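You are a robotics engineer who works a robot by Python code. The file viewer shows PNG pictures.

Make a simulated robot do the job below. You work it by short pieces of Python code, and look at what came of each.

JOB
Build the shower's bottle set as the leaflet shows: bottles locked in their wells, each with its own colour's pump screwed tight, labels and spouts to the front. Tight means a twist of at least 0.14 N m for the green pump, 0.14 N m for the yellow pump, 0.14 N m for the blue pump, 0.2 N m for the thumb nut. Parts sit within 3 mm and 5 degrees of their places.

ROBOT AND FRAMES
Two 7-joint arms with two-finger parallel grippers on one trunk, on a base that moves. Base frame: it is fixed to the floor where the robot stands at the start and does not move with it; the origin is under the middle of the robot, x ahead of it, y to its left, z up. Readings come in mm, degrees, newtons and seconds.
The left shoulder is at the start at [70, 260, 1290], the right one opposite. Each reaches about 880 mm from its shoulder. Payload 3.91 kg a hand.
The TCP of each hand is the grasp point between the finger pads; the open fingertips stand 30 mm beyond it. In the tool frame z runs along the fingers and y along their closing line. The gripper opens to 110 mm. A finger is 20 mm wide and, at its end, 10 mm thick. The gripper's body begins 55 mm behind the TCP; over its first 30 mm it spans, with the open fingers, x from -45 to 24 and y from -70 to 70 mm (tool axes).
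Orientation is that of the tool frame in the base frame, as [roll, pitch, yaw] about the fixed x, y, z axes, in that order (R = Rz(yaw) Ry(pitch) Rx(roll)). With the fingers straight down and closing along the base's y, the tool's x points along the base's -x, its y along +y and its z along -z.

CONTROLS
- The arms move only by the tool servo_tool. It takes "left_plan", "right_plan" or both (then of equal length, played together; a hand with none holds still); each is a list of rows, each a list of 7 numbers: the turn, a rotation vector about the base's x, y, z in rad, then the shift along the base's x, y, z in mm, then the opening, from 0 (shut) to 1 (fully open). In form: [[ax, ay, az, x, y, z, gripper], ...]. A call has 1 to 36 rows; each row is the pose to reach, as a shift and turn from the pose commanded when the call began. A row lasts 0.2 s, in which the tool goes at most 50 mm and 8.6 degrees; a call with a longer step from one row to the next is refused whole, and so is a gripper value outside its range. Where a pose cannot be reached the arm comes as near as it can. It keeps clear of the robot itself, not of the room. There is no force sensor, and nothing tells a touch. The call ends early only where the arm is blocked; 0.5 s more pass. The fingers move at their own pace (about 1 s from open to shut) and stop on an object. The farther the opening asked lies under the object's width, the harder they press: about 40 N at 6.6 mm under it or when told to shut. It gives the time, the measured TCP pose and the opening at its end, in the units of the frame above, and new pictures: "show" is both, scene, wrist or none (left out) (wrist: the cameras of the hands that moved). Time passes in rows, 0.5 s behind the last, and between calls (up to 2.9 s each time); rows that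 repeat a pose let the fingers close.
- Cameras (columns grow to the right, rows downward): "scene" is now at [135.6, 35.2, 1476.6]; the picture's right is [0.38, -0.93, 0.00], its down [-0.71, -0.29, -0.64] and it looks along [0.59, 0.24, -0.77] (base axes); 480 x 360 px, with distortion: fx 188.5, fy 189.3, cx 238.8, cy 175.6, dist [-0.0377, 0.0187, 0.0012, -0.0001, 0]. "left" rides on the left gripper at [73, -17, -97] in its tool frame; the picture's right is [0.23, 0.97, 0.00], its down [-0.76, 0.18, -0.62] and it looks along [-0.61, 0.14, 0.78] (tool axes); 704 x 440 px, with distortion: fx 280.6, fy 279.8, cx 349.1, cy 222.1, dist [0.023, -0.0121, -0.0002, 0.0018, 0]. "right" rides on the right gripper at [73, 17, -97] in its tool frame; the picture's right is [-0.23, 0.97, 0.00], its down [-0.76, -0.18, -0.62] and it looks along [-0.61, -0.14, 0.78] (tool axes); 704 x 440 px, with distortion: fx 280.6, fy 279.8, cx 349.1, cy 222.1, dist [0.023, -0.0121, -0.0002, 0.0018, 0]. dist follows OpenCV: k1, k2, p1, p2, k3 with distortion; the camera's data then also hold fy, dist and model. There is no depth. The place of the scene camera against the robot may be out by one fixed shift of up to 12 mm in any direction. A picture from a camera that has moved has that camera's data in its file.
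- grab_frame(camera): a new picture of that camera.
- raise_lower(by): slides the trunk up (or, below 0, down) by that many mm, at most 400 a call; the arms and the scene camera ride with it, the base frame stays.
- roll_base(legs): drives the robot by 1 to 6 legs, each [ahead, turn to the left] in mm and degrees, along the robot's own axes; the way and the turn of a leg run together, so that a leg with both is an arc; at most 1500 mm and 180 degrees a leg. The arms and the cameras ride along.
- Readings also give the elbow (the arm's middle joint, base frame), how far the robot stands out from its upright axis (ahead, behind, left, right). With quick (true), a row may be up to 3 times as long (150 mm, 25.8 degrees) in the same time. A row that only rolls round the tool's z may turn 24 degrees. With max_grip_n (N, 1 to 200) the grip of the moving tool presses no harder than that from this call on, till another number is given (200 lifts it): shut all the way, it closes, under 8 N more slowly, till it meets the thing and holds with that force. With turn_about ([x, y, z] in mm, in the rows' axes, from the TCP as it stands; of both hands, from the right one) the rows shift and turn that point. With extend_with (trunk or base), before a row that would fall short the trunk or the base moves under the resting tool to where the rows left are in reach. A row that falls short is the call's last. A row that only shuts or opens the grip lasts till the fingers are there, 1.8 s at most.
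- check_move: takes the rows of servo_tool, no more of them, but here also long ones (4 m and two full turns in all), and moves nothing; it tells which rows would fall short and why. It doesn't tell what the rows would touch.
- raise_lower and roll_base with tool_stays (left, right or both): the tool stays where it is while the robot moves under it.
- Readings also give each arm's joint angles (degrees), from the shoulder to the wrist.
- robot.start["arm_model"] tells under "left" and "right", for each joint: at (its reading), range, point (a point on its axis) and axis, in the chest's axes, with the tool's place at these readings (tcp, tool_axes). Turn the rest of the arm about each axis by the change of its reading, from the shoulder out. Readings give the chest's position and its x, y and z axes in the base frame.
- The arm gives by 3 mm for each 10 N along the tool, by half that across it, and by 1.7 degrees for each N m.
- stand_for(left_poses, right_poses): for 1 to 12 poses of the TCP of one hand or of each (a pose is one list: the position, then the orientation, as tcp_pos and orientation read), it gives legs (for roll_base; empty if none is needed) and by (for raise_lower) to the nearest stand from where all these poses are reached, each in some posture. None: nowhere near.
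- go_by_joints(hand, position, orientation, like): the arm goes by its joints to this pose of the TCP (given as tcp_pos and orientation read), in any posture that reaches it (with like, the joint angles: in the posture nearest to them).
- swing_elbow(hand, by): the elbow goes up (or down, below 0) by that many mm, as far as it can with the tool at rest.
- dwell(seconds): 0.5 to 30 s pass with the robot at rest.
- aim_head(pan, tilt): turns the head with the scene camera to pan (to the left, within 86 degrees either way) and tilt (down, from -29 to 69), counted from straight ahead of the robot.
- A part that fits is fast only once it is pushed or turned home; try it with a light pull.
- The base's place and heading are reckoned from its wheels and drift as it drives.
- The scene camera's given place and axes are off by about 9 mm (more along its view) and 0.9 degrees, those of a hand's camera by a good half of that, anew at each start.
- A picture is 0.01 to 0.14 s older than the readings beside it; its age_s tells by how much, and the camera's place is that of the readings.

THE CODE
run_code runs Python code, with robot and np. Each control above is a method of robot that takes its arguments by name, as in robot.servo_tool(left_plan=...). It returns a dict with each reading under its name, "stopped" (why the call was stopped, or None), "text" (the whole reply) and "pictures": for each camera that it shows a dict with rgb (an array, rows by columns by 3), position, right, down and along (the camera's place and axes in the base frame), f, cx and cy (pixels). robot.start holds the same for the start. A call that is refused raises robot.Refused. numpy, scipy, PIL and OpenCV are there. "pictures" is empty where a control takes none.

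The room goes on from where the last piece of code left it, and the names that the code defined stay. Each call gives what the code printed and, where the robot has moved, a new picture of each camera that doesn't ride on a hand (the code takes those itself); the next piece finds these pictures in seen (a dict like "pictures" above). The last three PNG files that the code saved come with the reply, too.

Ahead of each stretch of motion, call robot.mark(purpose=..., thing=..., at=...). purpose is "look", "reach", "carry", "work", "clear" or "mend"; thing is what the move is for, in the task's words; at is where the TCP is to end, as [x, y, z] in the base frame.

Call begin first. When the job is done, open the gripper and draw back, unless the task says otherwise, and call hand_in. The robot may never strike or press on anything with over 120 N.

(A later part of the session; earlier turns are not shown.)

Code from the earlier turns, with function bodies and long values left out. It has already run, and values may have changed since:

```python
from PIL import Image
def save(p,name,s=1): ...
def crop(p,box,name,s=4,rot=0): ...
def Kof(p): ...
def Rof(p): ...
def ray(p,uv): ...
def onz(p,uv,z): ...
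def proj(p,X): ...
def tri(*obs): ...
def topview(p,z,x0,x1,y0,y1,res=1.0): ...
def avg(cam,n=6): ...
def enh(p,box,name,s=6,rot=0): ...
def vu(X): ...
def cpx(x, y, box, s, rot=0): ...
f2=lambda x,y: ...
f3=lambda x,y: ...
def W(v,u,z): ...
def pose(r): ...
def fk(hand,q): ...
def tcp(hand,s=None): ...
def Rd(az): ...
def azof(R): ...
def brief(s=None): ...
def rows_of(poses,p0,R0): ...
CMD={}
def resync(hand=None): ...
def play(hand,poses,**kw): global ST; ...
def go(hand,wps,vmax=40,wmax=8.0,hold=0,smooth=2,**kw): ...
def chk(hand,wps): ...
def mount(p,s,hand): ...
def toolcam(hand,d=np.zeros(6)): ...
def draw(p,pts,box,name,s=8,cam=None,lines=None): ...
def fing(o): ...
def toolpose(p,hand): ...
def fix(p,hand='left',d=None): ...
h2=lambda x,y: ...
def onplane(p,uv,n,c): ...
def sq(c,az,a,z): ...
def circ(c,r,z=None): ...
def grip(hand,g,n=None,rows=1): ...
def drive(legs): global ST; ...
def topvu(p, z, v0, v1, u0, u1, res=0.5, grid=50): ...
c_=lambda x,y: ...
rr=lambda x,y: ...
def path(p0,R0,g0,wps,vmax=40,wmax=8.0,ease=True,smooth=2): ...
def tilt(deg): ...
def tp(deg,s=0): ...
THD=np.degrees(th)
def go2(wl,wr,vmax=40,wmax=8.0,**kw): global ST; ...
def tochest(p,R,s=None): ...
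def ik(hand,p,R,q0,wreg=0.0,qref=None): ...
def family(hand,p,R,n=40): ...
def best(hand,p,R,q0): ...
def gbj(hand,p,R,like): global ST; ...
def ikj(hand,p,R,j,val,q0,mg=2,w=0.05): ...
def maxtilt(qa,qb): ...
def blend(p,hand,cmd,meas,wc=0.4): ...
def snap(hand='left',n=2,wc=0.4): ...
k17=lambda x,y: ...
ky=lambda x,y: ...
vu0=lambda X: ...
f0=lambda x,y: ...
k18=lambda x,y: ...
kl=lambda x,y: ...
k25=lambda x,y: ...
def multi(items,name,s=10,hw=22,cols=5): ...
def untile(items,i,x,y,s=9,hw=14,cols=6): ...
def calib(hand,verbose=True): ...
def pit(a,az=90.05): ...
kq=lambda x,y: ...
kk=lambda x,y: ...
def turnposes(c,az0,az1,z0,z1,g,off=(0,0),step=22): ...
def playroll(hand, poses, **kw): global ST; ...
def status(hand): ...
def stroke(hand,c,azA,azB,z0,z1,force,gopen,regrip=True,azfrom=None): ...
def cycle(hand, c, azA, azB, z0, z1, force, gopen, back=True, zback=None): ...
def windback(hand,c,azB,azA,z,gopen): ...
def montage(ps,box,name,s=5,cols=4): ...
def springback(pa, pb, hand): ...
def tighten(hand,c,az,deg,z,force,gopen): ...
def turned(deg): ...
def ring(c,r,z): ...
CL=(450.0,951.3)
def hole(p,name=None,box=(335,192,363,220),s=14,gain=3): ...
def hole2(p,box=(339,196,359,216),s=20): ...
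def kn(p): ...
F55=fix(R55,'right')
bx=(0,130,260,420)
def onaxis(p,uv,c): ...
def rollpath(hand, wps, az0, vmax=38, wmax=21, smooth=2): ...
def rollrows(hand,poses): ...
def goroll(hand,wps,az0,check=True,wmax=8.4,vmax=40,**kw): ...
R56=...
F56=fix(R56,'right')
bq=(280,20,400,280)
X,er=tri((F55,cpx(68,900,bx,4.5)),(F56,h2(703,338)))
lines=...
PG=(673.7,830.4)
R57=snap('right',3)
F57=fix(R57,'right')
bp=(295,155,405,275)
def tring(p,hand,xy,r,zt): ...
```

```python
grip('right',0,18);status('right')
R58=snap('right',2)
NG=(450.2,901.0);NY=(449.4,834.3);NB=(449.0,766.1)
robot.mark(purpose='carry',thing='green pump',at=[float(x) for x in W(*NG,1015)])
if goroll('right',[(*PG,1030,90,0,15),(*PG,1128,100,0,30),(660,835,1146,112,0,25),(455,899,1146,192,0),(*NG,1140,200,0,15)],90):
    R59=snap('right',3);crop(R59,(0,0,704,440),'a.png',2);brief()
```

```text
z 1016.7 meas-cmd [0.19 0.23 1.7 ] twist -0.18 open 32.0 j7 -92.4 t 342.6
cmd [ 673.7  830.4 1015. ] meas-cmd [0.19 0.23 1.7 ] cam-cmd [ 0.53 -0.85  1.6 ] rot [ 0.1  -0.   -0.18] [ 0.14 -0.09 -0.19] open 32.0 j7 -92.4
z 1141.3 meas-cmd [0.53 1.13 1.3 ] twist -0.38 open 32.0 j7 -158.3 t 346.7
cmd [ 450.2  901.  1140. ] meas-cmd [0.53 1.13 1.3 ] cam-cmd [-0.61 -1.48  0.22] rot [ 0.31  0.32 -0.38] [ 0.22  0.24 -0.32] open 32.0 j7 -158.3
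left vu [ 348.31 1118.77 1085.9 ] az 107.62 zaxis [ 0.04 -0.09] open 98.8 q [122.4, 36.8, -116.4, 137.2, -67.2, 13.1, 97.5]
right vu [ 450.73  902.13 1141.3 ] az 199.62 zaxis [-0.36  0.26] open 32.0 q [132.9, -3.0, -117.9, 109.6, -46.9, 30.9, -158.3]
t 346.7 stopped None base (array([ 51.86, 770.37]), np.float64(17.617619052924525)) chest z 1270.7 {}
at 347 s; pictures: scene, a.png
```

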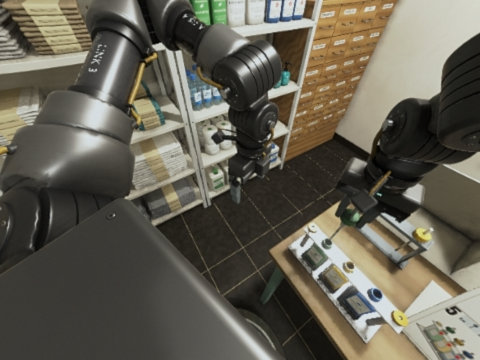

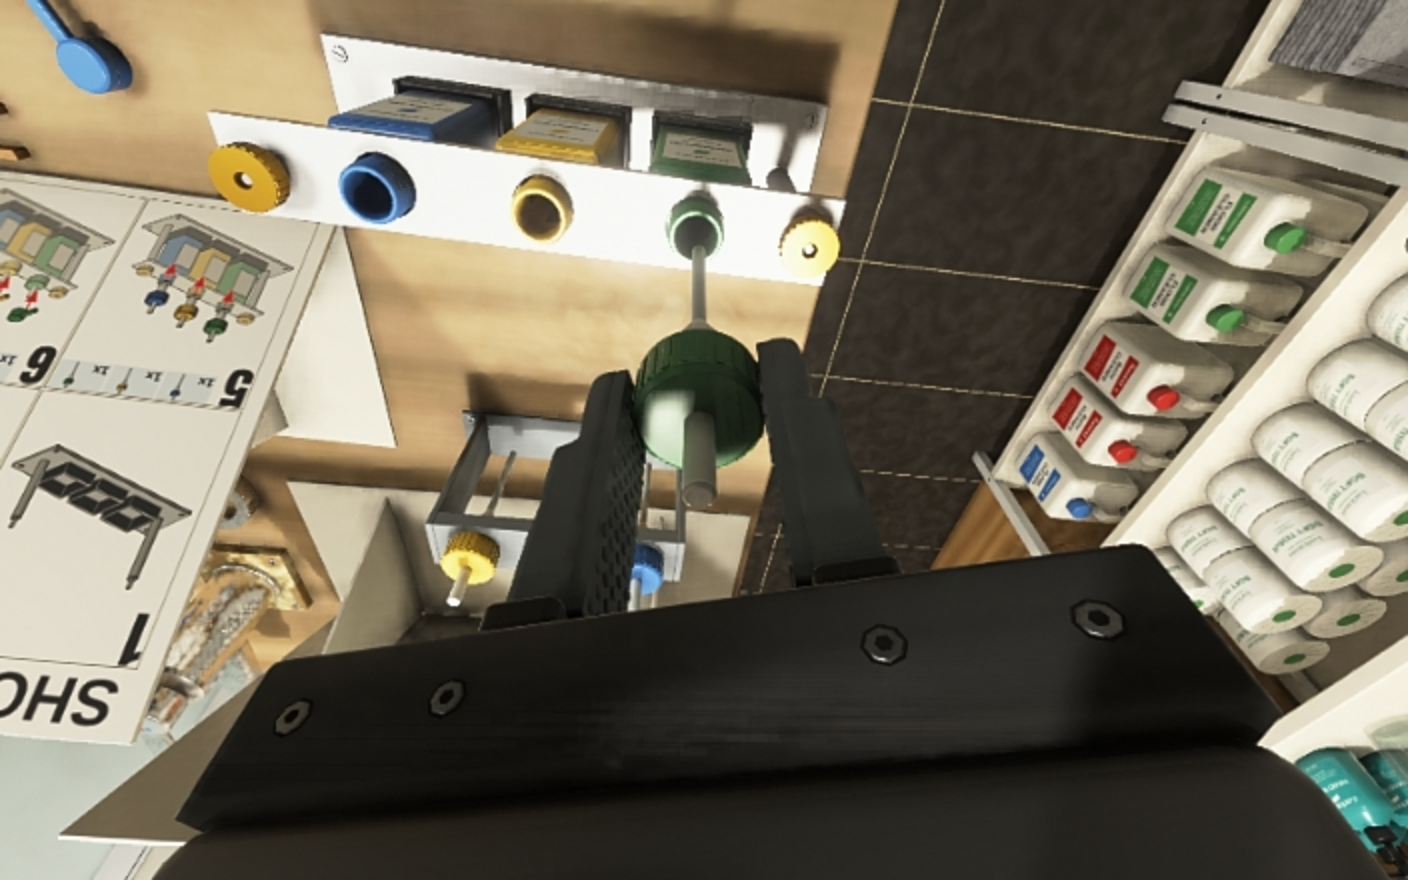

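```python
F59=fix(R59,'right');bn=(315,85,385,265)
t_,R_=toolpose(R59,'right')
draw(F59,[],bn,'a.png',8,lines=[tring(R59,'right',(0,0),16.5,17.5),tring(R59,'right',(0,0),3.7,-8.8),tring(R59,'right',(0,0),2.5,134.5),ring(NG,9.5,990),ring(NG,12,990)])
for nm,a in (('green',(696,232)),('yellow',(540,213)),('blue',(369,194))): print(nm,vu(onz(F59,h2(*a),990)))
print('Lnut',vu(onz(F59,h2(809,250),990)),'Rnut',vu(onz(F59,h2(244,180),990)))
```

```text
green [447.84 899.74 990.  ]
yellow [447.77 834.   990.  ]
blue [448.6  765.05 990.  ]
Lnut [449.86 949.53 990.  ] Rnut [449.07 716.41 990.  ]
at 347 s; pictures: a.png
```

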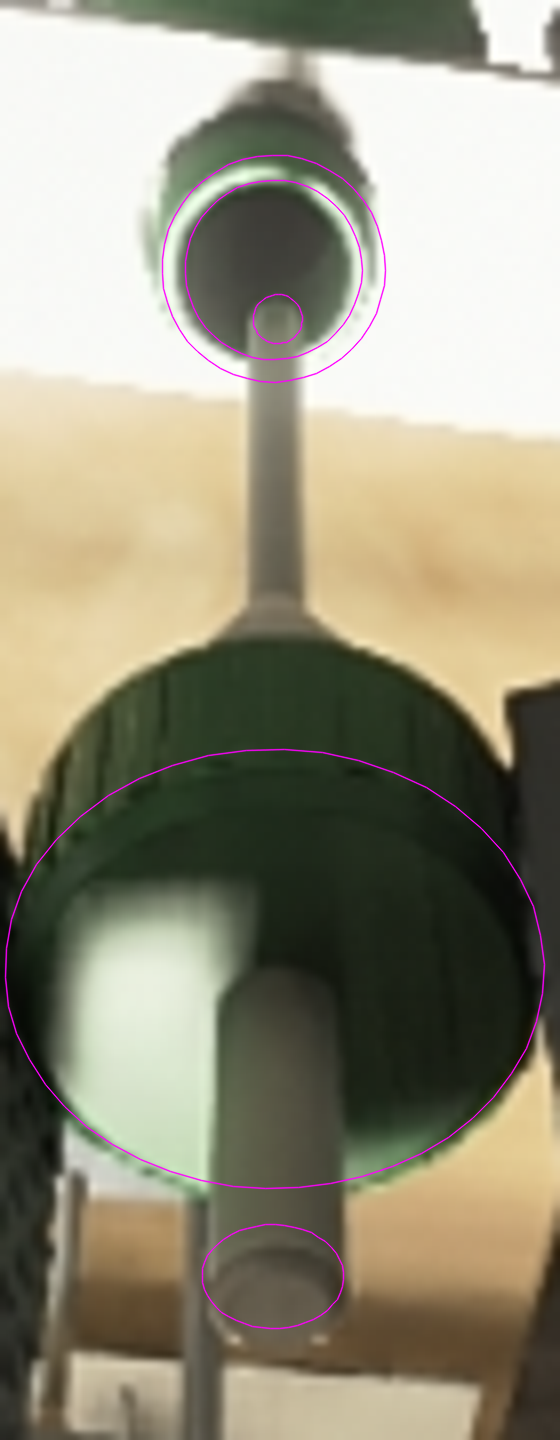

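```python
print(vu(onz(F59,cpx(265.5,272.5,bn,8),990)))
NG=(450.3,900.5)
goroll('right',[(*NG,1110,200,0,15),(*NG,1050,200,0,25),(*NG,1040,200,0,10)],200,check=False)
R60=snap('right',3);F60=fix(R60,'right');bp=(295,130,405,275)
draw(F60,[],bp,'a.png',8,lines=[tring(R60,'right',(0,0),16.5,16.5),tring(R60,'right',(0,0),3.7,-9.8),ring(NG,12,990),ring(NG,12,974.5)])
```

```text
[450.38 900.19 990.  ]
z 1041.2 meas-cmd [ 0.79 -0.04  1.2 ] twist -0.28 open 32.0 j7 -157.7 t 348.5
cmd [ 450.3  900.5 1040. ] meas-cmd [ 0.79 -0.04  1.2 ] cam-cmd [-0.42 -0.49  1.42] rot [ 0.15  0.16 -0.28] [ 0.21  0.24 -0.36] open 32.0 j7 -157.7
at 349 s; pictures: scene, a.png
```

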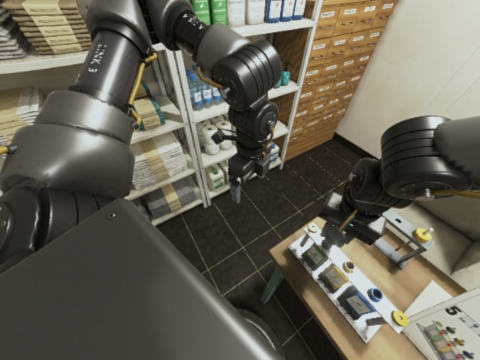

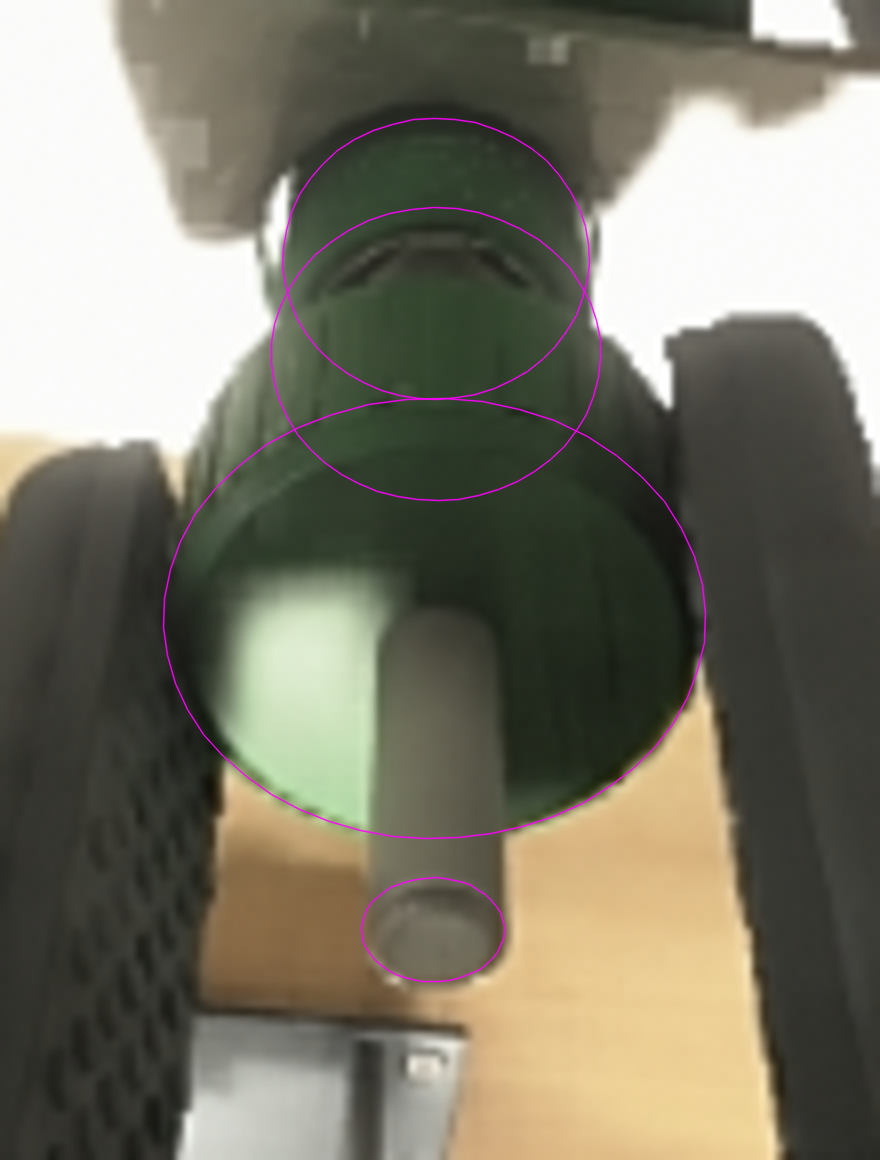

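```python
goroll('right',[(*NG,1026,201,0,10),(*NG,1015,202,0,4)],200,check=False)
R61=snap('right',3);F61=fix(R61,'right')
draw(F61,[],bp,'a.png',8,lines=[tring(R61,'right',(0,0),16.5,16.5),tring(R61,'right',(0,0),3.7,-9.8),ring(NG,12,974.5)])
```

```text
z 1018.6 meas-cmd [-0.51  0.05  3.6 ] twist -0.38 open 32.0 j7 -159.7 t 350.0
cmd [ 450.3  900.5 1015. ] meas-cmd [-0.51  0.05  3.6 ] cam-cmd [-0.36 -0.75  2.83] rot [ 0.19  0.07 -0.38] [ 0.15  0.08 -0.45] open 32.0 j7 -159.7
at 350 s; pictures: scene, a.png
```

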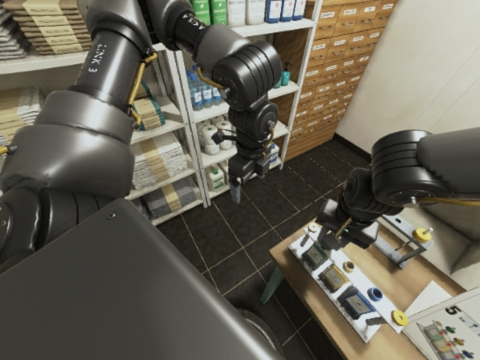

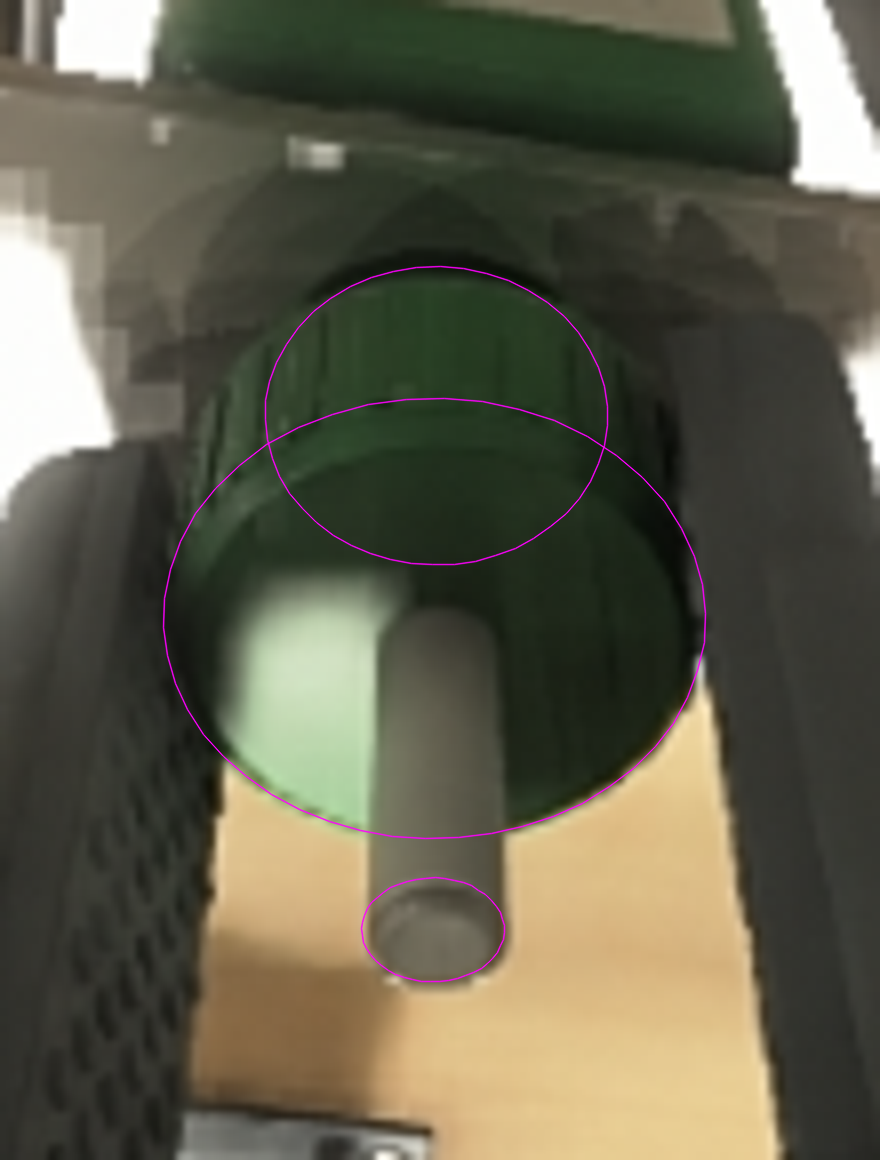

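```python
robot.mark(purpose='work',thing='green pump',at=[float(x) for x in W(*NG,1011)])
playroll('right',turnposes(NG,202,-126,1015,1012.5,0,step=23.8));status('right')
R62=snap('right',3);F62=fix(R62,'right')
draw(F62,[],bp,'a.png',8,lines=[tring(R62,'right',(0,0),16.5,16.5),tring(R62,'right',(0,0),3.7,-9.8),ring(NG,12,974.5)])
crop(R62,(0,0,704,440),'b.png',2)
```

```text
z 1016.3 meas-cmd [ 0.36 -0.18  3.8 ] twist 0.02 open 32.0 j7 161.6 t 353.3
cmd [ 450.3  900.5 1012.5] meas-cmd [ 0.36 -0.18  3.8 ] cam-cmd [-0.77 -0.37  2.66] rot [0.2  0.1  0.02] [-0.    0.24 -0.11] open 32.0 j7 161.6
at 353 s; pictures: scene, a.png, b.png
```

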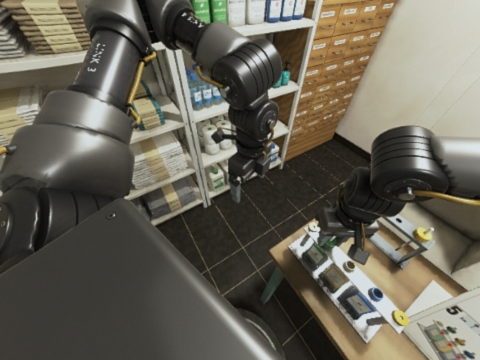

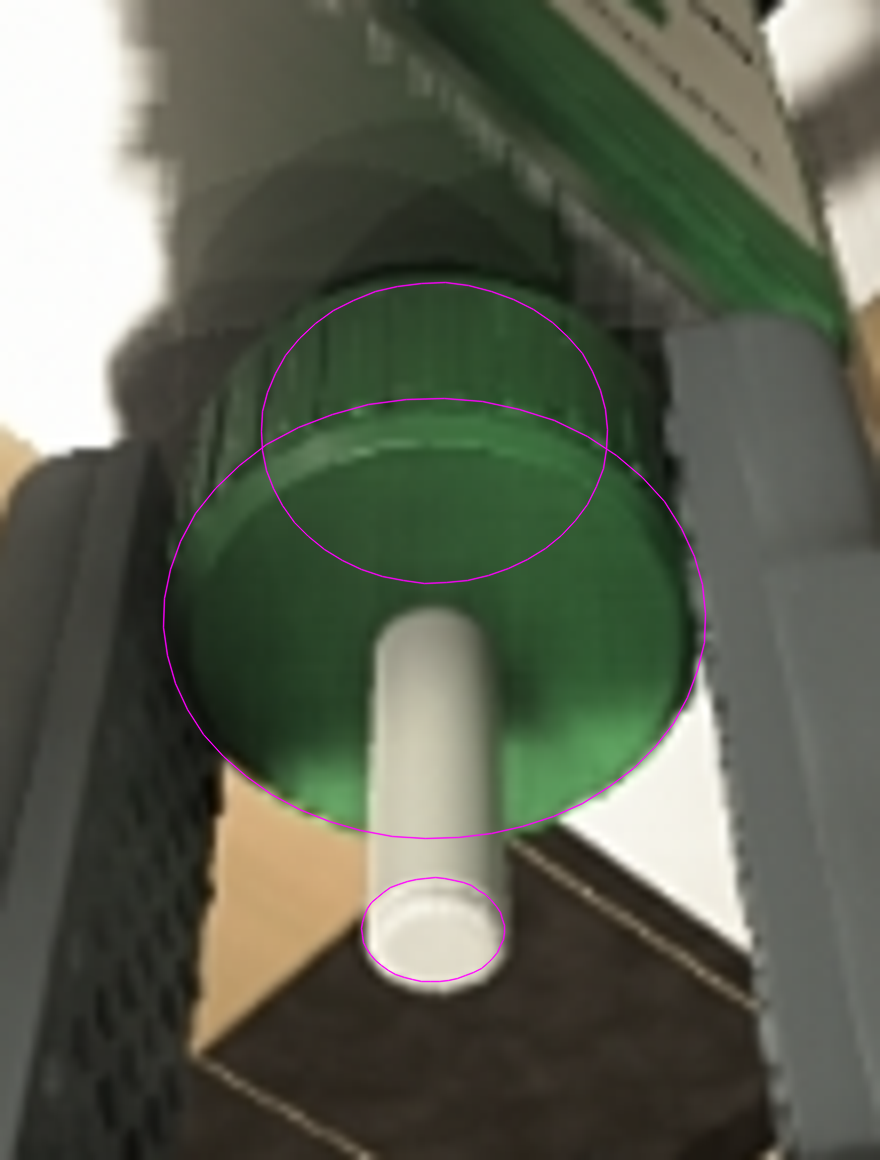

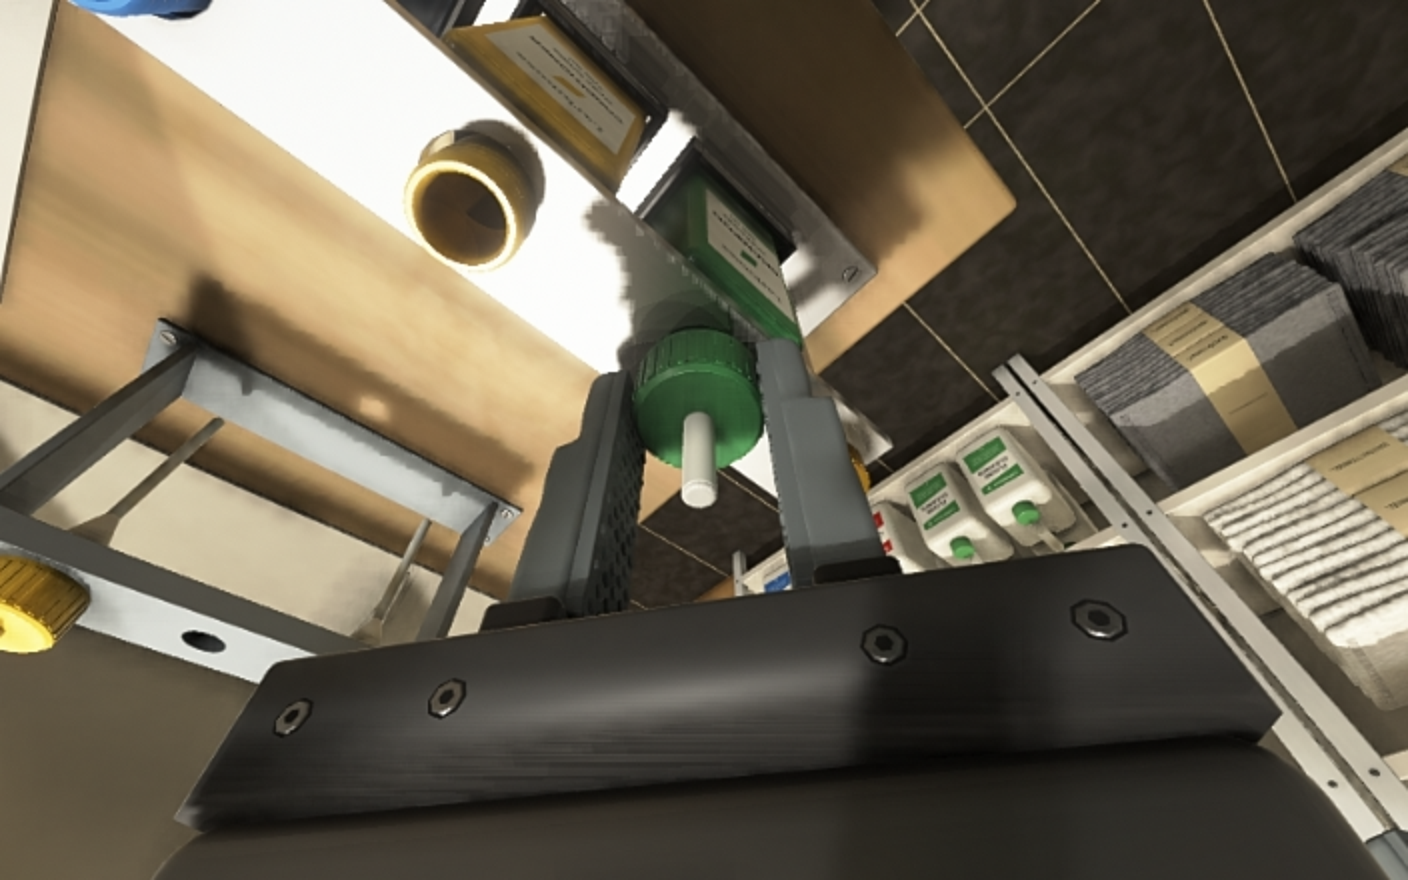

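```python
def kn2(p):
    im=np.array(Image.fromarray(p['rgb']).crop((308,158,392,208)).resize((840,500),Image.BICUBIC)).astype(float)
    return np.clip(255*(im/255)**0.7*1.4,0,255).astype(np.uint8)
windback('right',NG,-126,202,1014,.39)
playroll('right',[(W(*NG,1014),Rd(THD+202),0)],max_grip_n=18);status('right');K0=avg('right',3)
playroll('right',turnposes(NG,202,-128,1013.5,1011,0,step=23.8));status('right');K1=snap('right',3)
Image.fromarray(np.vstack([kn2(K0),kn2(K1)])).save('a.png')
```

```text
z 1015.6 meas-cmd [0.05 0.47 1.6 ] twist -0.38 open 31.8 j7 -158.8 t 358.1
z 1011.3 meas-cmd [-0.51  0.05  0.3 ] twist -0.68 open 31.8 j7 163.4 t 361.4
cmd [ 450.3  900.5 1011. ] meas-cmd [-0.51  0.05  0.3 ] cam-cmd [ 0.98 -0.1   0.69] rot [ 0.11  0.3  -0.68] [ 0.06  0.46 -0.55] open 31.8 j7 163.4
at 361 s; pictures: scene, a.png
```

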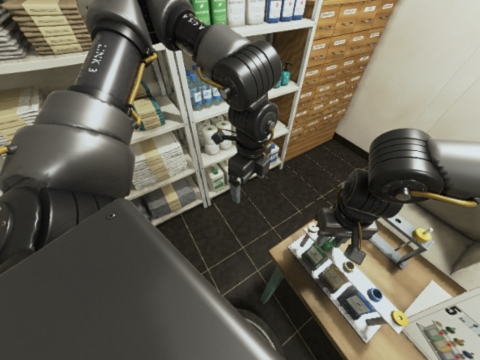

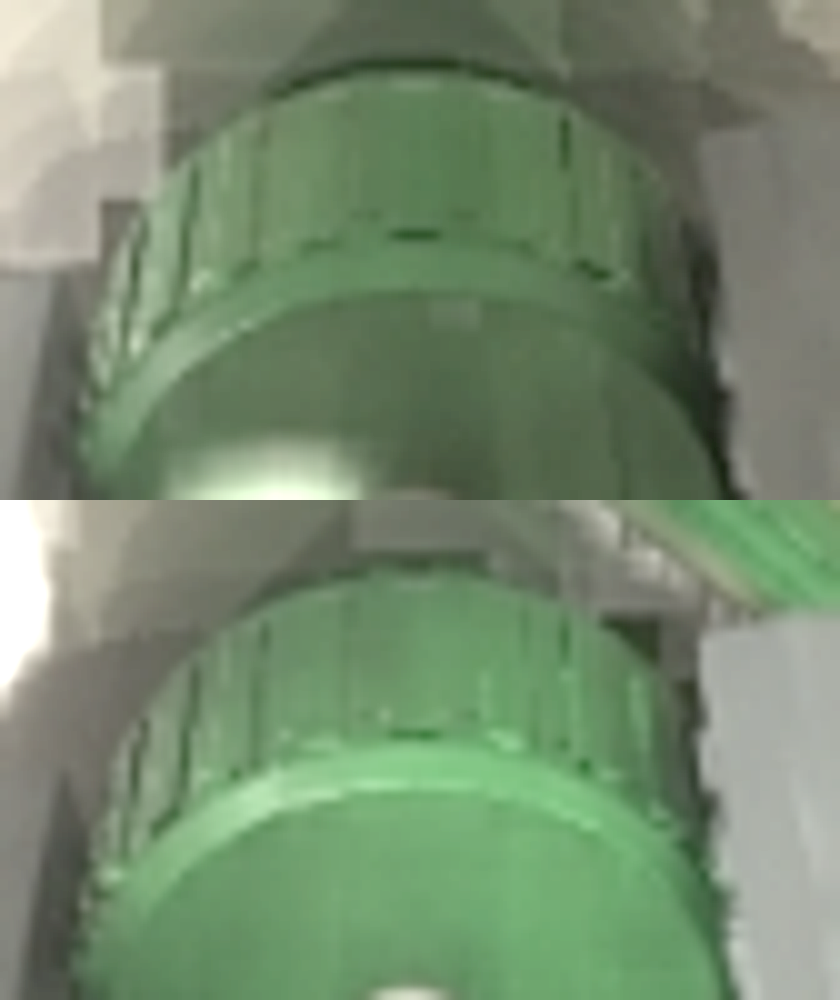

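```python
windback('right',NG,-128,202,1011,.39)
playroll('right',[(W(*NG,1011),Rd(THD+202),0)],max_grip_n=18);status('right');K2=avg('right',3)
playroll('right',turnposes(NG,202,82,1010.8,1009.9,0,step=20));status('right');K3=snap('right',3)
Image.fromarray(np.vstack([kn2(K2),kn2(K3)])).save('a.png')
```

```text
z 1011.6 meas-cmd [ 1.08 -0.08  0.6 ] twist -0.38 open 32.2 j7 -159.4 t 366.5
z 1011.5 meas-cmd [-0.26  0.42  1.6 ] twist -0.58 open 32.2 j7 -43.5 t 368.2
cmd [ 450.3  900.5 1009.9] meas-cmd [-0.26  0.42  1.6 ] cam-cmd [-0.   -1.17  1.14] rot [ 0.1  -0.01 -0.58] [ 0.16  0.28 -0.62] open 32.2 j7 -43.5
at 368 s; pictures: scene, a.png
```

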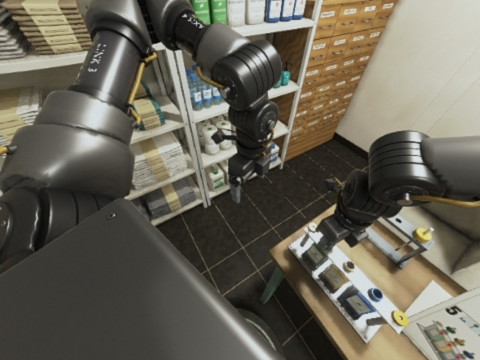

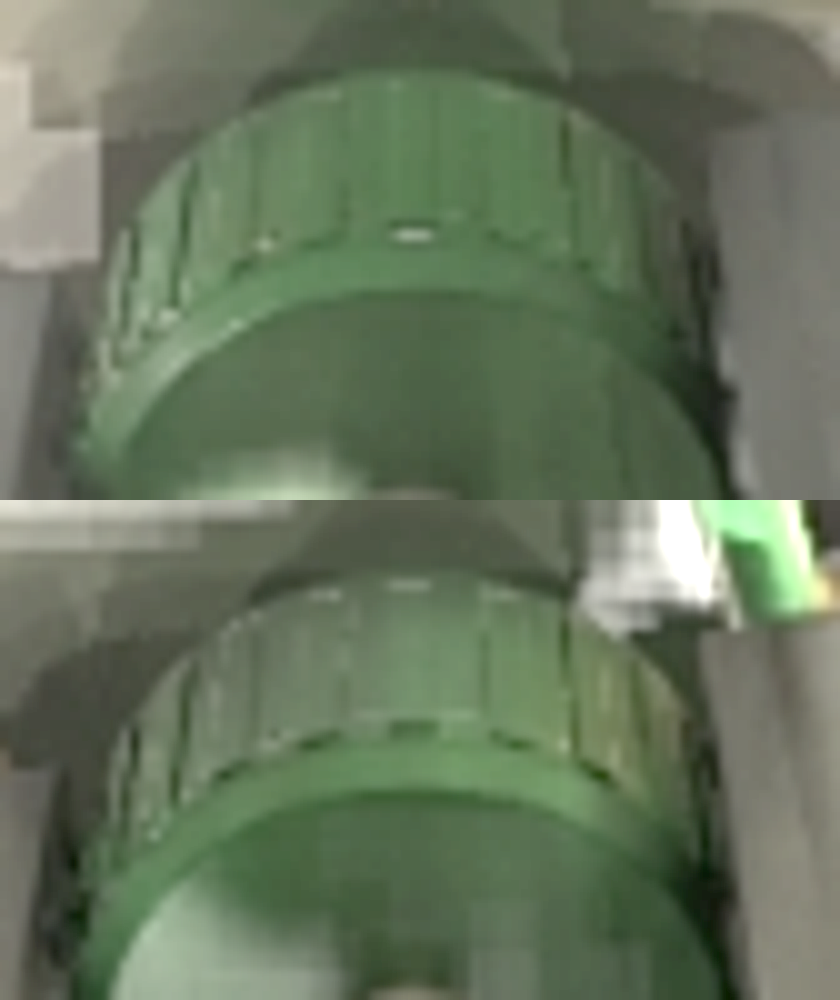

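```python
playroll('right',turnposes(NG,82,-15.5,1009.9,1009.1,0,step=20));status('right');K4=snap('right',3)
Image.fromarray(np.vstack([kn2(K3),kn2(K4)])).save('a.png')
```

```text
z 1009.6 meas-cmd [-0.78  0.29  0.5 ] twist -0.58 open 32.2 j7 51.6 t 369.7
cmd [ 450.3  900.5 1009.1] meas-cmd [-0.78  0.29  0.5 ] cam-cmd [-0.61  0.28  0.74] rot [-0.1   0.03 -0.58] [-0.1  -0.09 -0.52] open 32.2 j7 51.6
at 370 s; pictures: scene, a.png
```

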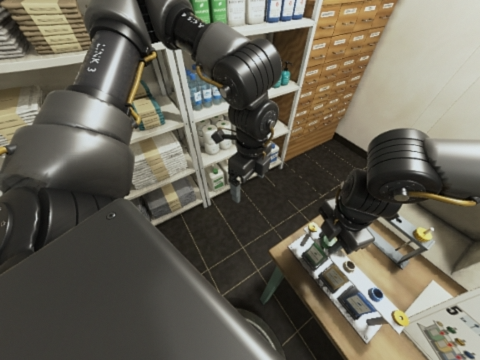

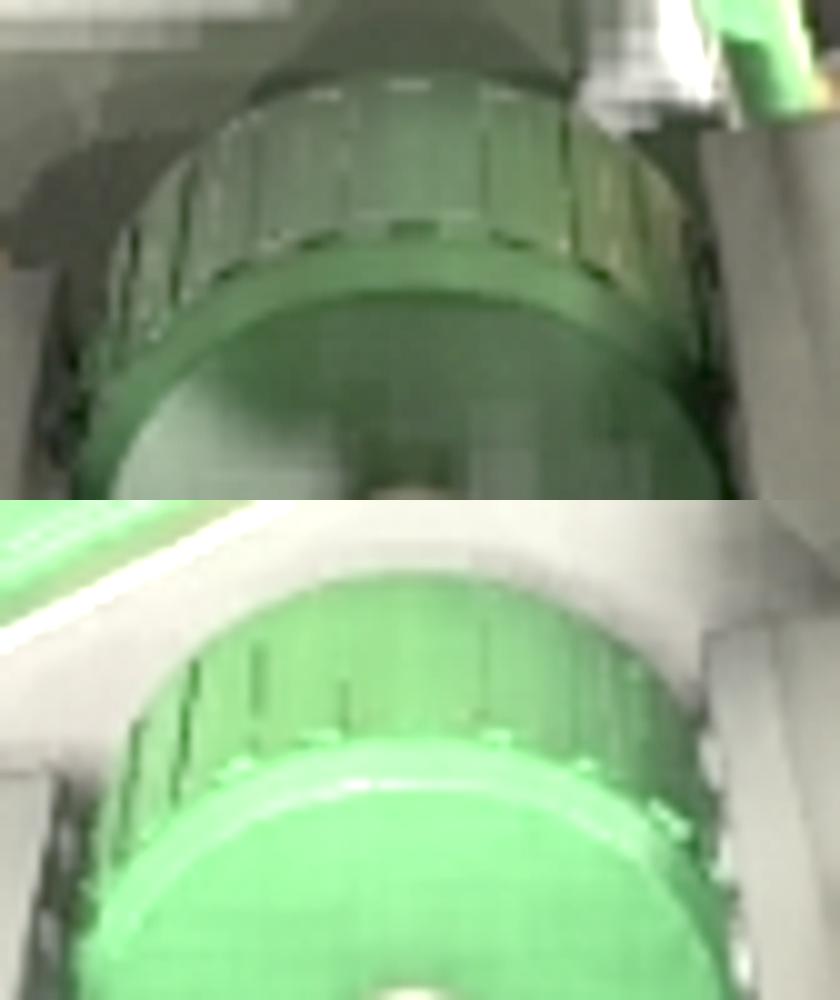

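```python
playroll('right',turnposes(NG,-15.5,-128,1009.1,1008.2,0,step=20));status('right');K5=snap('right',3)
Image.fromarray(np.vstack([kn2(K4),kn2(K5)])).save('a.png')
```

```text
z 1008.9 meas-cmd [-0.38  1.65  0.7 ] twist -0.58 open 32.2 j7 164.1 t 371.4
cmd [ 450.3  900.5 1008.2] meas-cmd [-0.38  1.65  0.7 ] cam-cmd [-0.13 -0.3   0.41] rot [ 0.11  0.3  -0.58] [-0.19  0.33 -0.5 ] open 32.2 j7 164.1
at 371 s; pictures: scene, a.png
```

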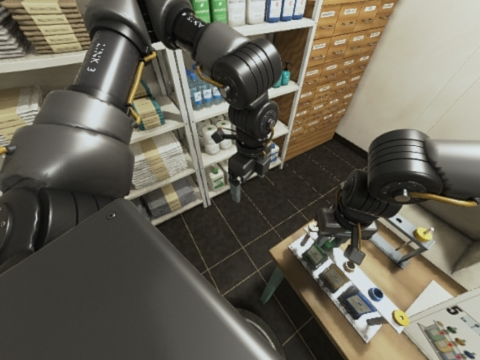

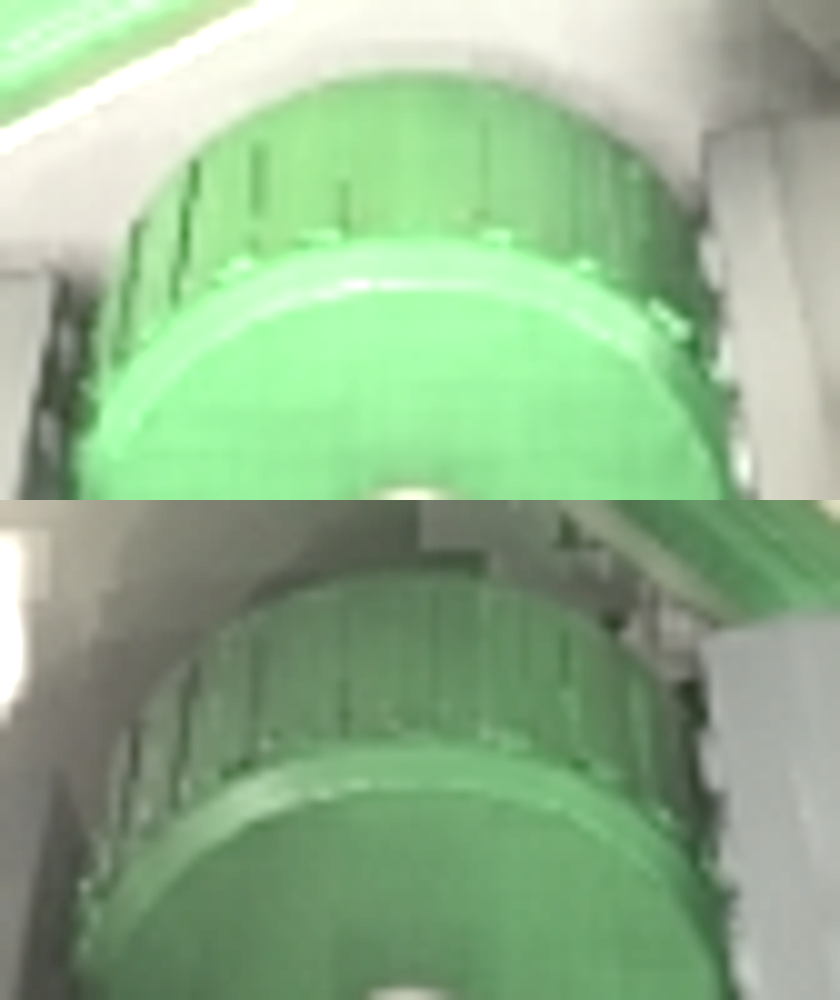

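```python
windback('right',NG,-128,200,1008.8,.39)
playroll('right',[(W(*NG,1008.8),Rd(THD+200),0)],max_grip_n=18);status('right');K6=avg('right',3)
playroll('right',turnposes(NG,200,87.5,1008.6,1007.8,0,step=16.1));status('right');K7=snap('right',3)
Image.fromarray(np.vstack([kn2(K6),kn2(K7)])).save('a.png')
```

```text
z 1009.0 meas-cmd [0.34 0.33 0.2 ] twist -0.08 open 32.3 j7 -157.8 t 376.5
z 1008.3 meas-cmd [ 0.46 -0.19  0.5 ] twist 0.02 open 32.6 j7 -49.8 t 378.4
cmd [ 450.3  900.5 1007.8] meas-cmd [ 0.46 -0.19  0.5 ] cam-cmd [ 0.33 -0.46  0.27] rot [-0.1   0.    0.02] [0.13 0.1  0.18] open 32.6 j7 -49.8
at 378 s; pictures: scene, a.png
```

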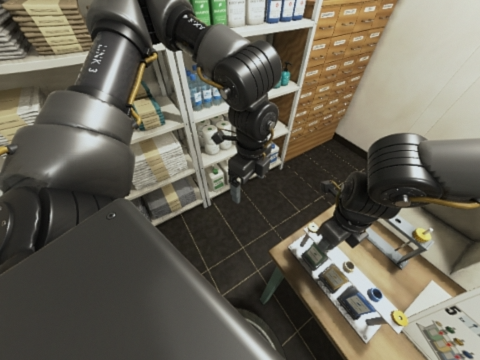

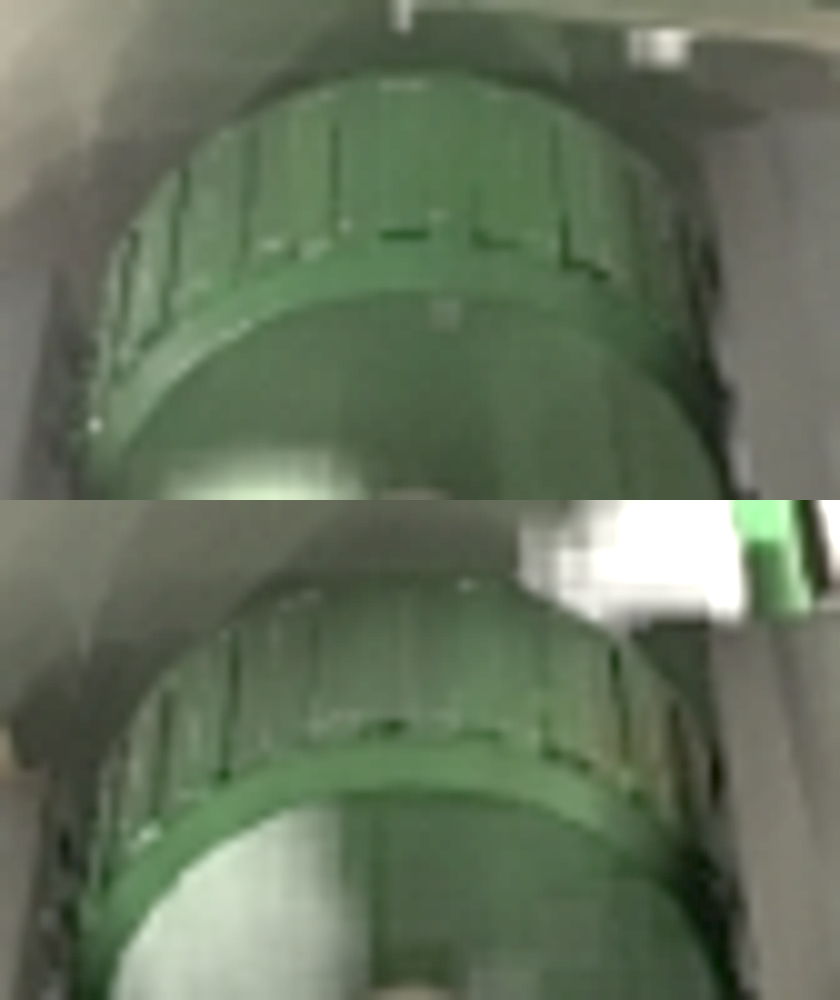

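```python
playroll('right',turnposes(NG,87.5,65,1007.8,1007.8,0,step=7.6));status('right');pa=avg('right',3)
playroll('right',[(*CMD['right'],.41)]);status('right');pb=avg('right',3)
x,n,er=springback(pa,pb,'right');print(x,n,er,'torque',-x[5]/1.7)
Image.fromarray(np.vstack([kn2(K7),kn2(pa),kn2(pb)])).save('a.png');crop(pb,(0,0,704,440),'b.png',2)
```

```text
z 1008.9 meas-cmd [-1.26  0.46  1.1 ] twist 0.32 open 32.2 j7 -27.5 t 379.6
z 1007.7 meas-cmd [ 0.24 -1.68 -0.1 ] twist -0.28 open 45.3 j7 -27.1 t 380.3
[ 0.3   0.    0.4  -0.05 -0.17 -0.71] 89 0.7082679352061518 torque 0.41591077950759137
at 380 s; pictures: scene, a.png, b.png
```

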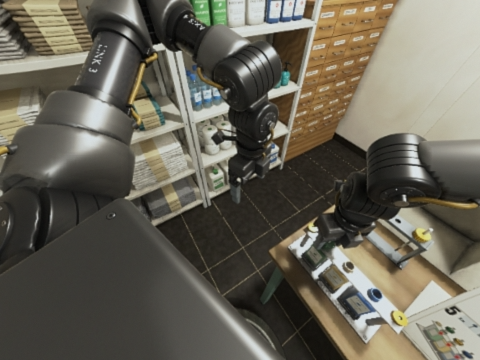

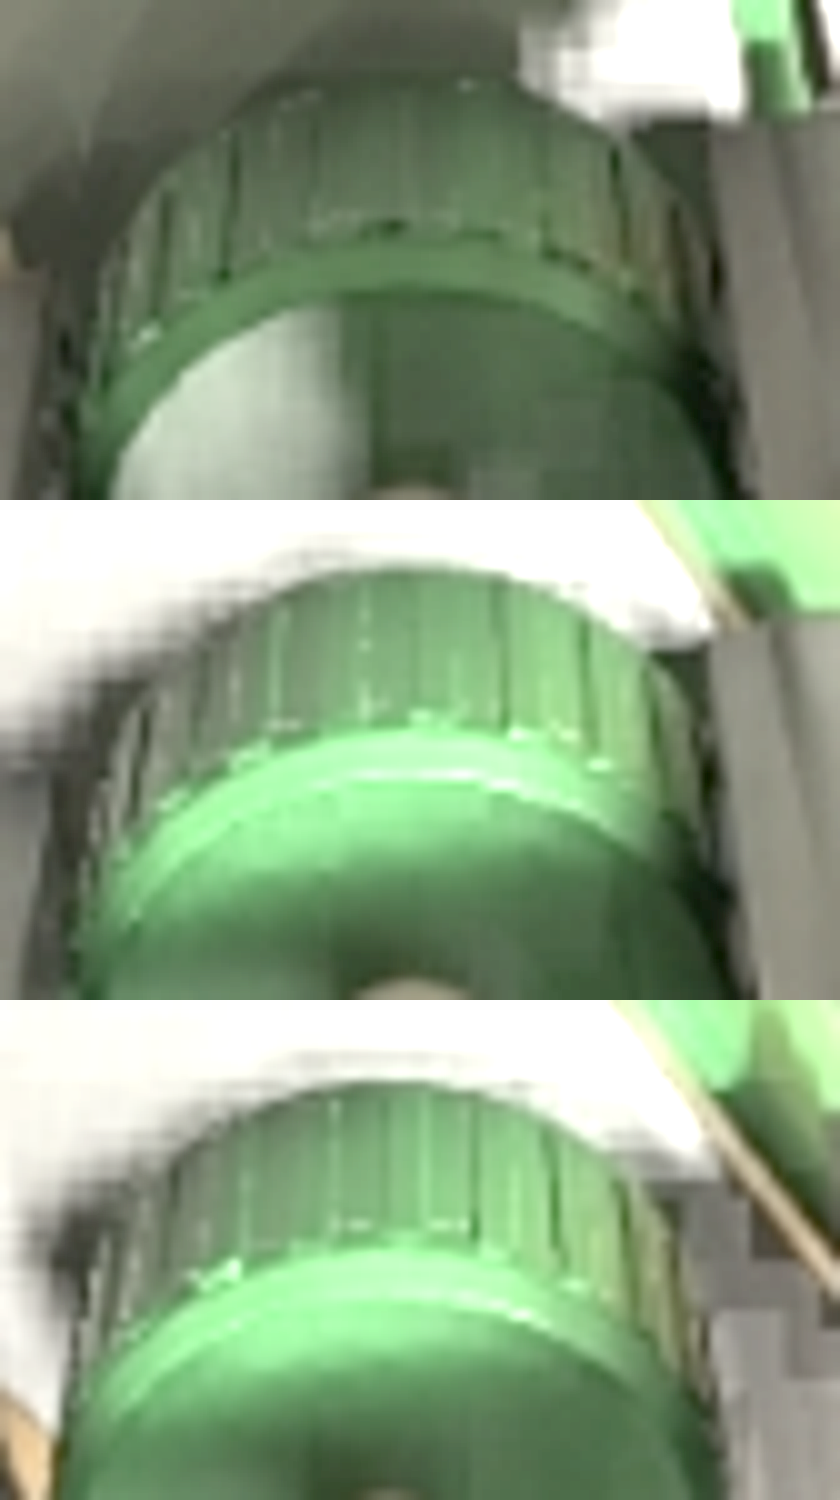

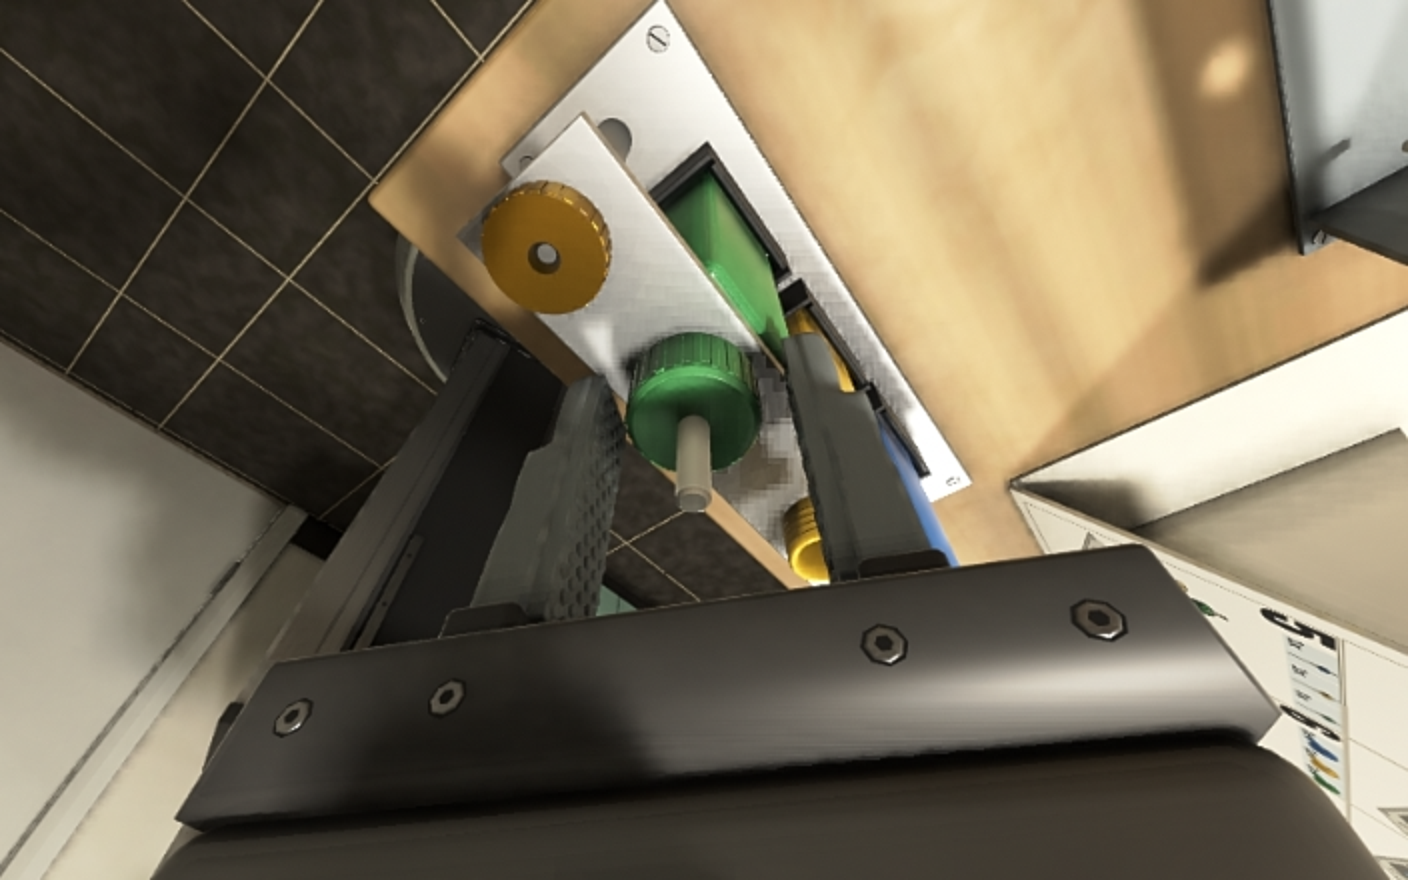

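```python
PY=(673.2,775.5)
robot.mark(purpose='reach',thing='yellow pump',at=[float(x) for x in W(*PY,1015)])
if goroll('right',[(*NG,1058,67,.41,25),(475,887,1070,70,.45),(660,782,1070,89,.45),(*PY,1055,90,.45,20),(*PY,1015,90,.45,16)],65):
    R63=snap('right',3);F63=fix(R63,'right')
    draw(F63,[],bp,'a.png',7,lines=[tring(R63,'right',(0,0),16.5,16.5),tring(R63,'right',(0,0),16.5,33),tring(R63,'right',(0,0),3.7,-9.8)])
```

```text
z 1015.8 meas-cmd [-0.43  0.21  0.8 ] twist -0.28 open 49.2 j7 -93.5 t 383.3
cmd [ 673.2  775.5 1015. ] meas-cmd [-0.43  0.21  0.8 ] cam-cmd [ 0.2  -0.66 -0.43] rot [-0.1  -0.1  -0.28] [-0.08 -0.13 -0.31] open 49.2 j7 -93.5
at 383 s; pictures: scene, a.png
```

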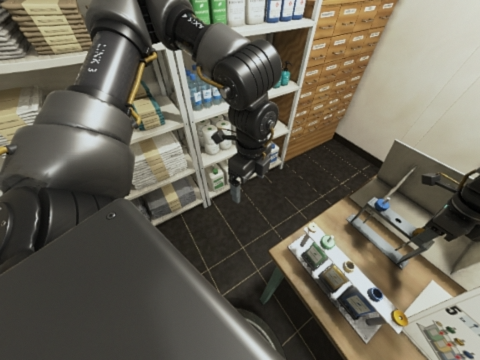

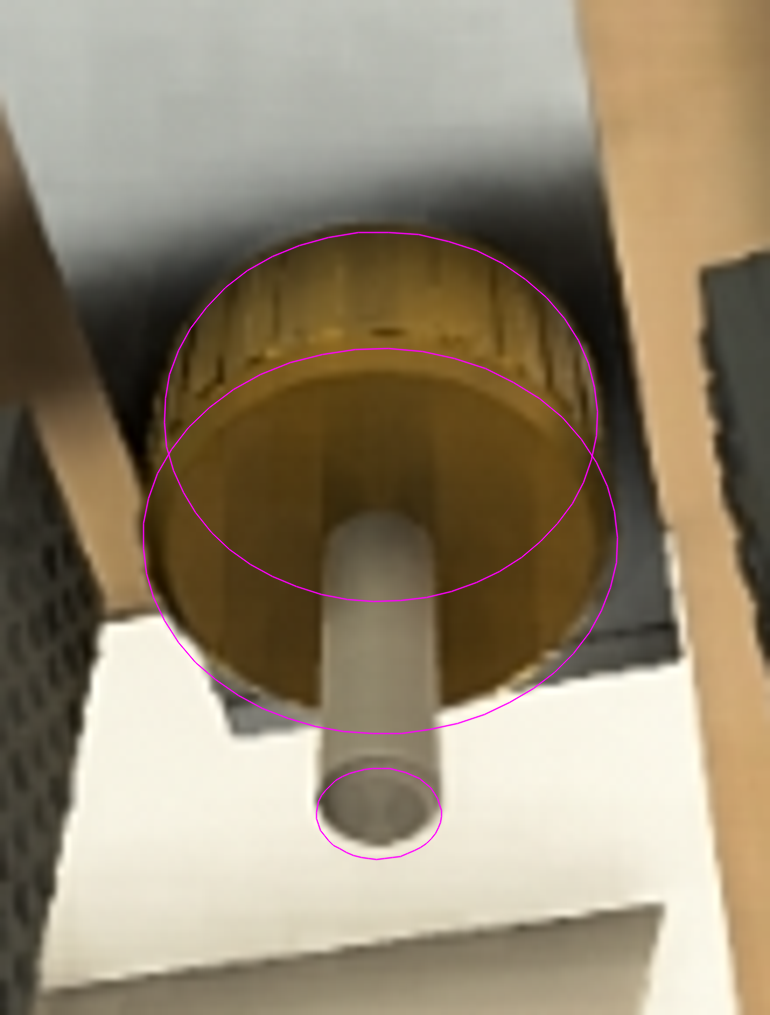

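```python
PY=(673.2,776.7)
playroll('right',[(W(*PY,1015),Rd(THD+90),.45),(W(*PY,1015),Rd(THD+90),0)],max_grip_n=18);status('right')
print(vu(onz(F62,h2(465,215),990)),vu(onz(F59,h2(540,213),990)))
NY=(449.3,834.3)
robot.mark(purpose='carry',thing='yellow pump',at=[float(x) for x in W(*NY,1015)])
if goroll('right',[(*PY,1030,90,0,15),(*PY,1128,94,0,30),(660,780,1146,104,0,25),(454,833,1146,192,0),(*NY,1140,200,0,15)],90):
    R64=snap('right',3);F64=fix(R64,'right')
    draw(F64,[],bn,'a.png',7,lines=[tring(R64,'right',(0,0),16.5,16.5),tring(R64,'right',(0,0),3.7,-9.8),tring(R64,'right',(0,0),2.5,133.5),ring(NY,9.5,990),ring(NY,12,990)])
    crop(R64,(0,0,704,440),'b.png',2)
```

```text
z 1016.6 meas-cmd [0.65 0.17 1.6 ] twist -0.18 open 32.1 j7 -93.4 t 385.1
[447.01 834.59 990.  ] [447.77 834.   990.  ]
z 1140.4 meas-cmd [ 0.6  -0.88  0.4 ] twist -0.48 open 32.1 j7 -158.2 t 389.1
cmd [ 449.3  834.3 1140. ] meas-cmd [ 0.6  -0.88  0.4 ] cam-cmd [-0.7  -1.58 -1.46] rot [ 0.21  0.29 -0.48] [ 0.11  0.29 -0.35] open 32.1 j7 -158.2
at 389 s; pictures: scene, a.png, b.png
```

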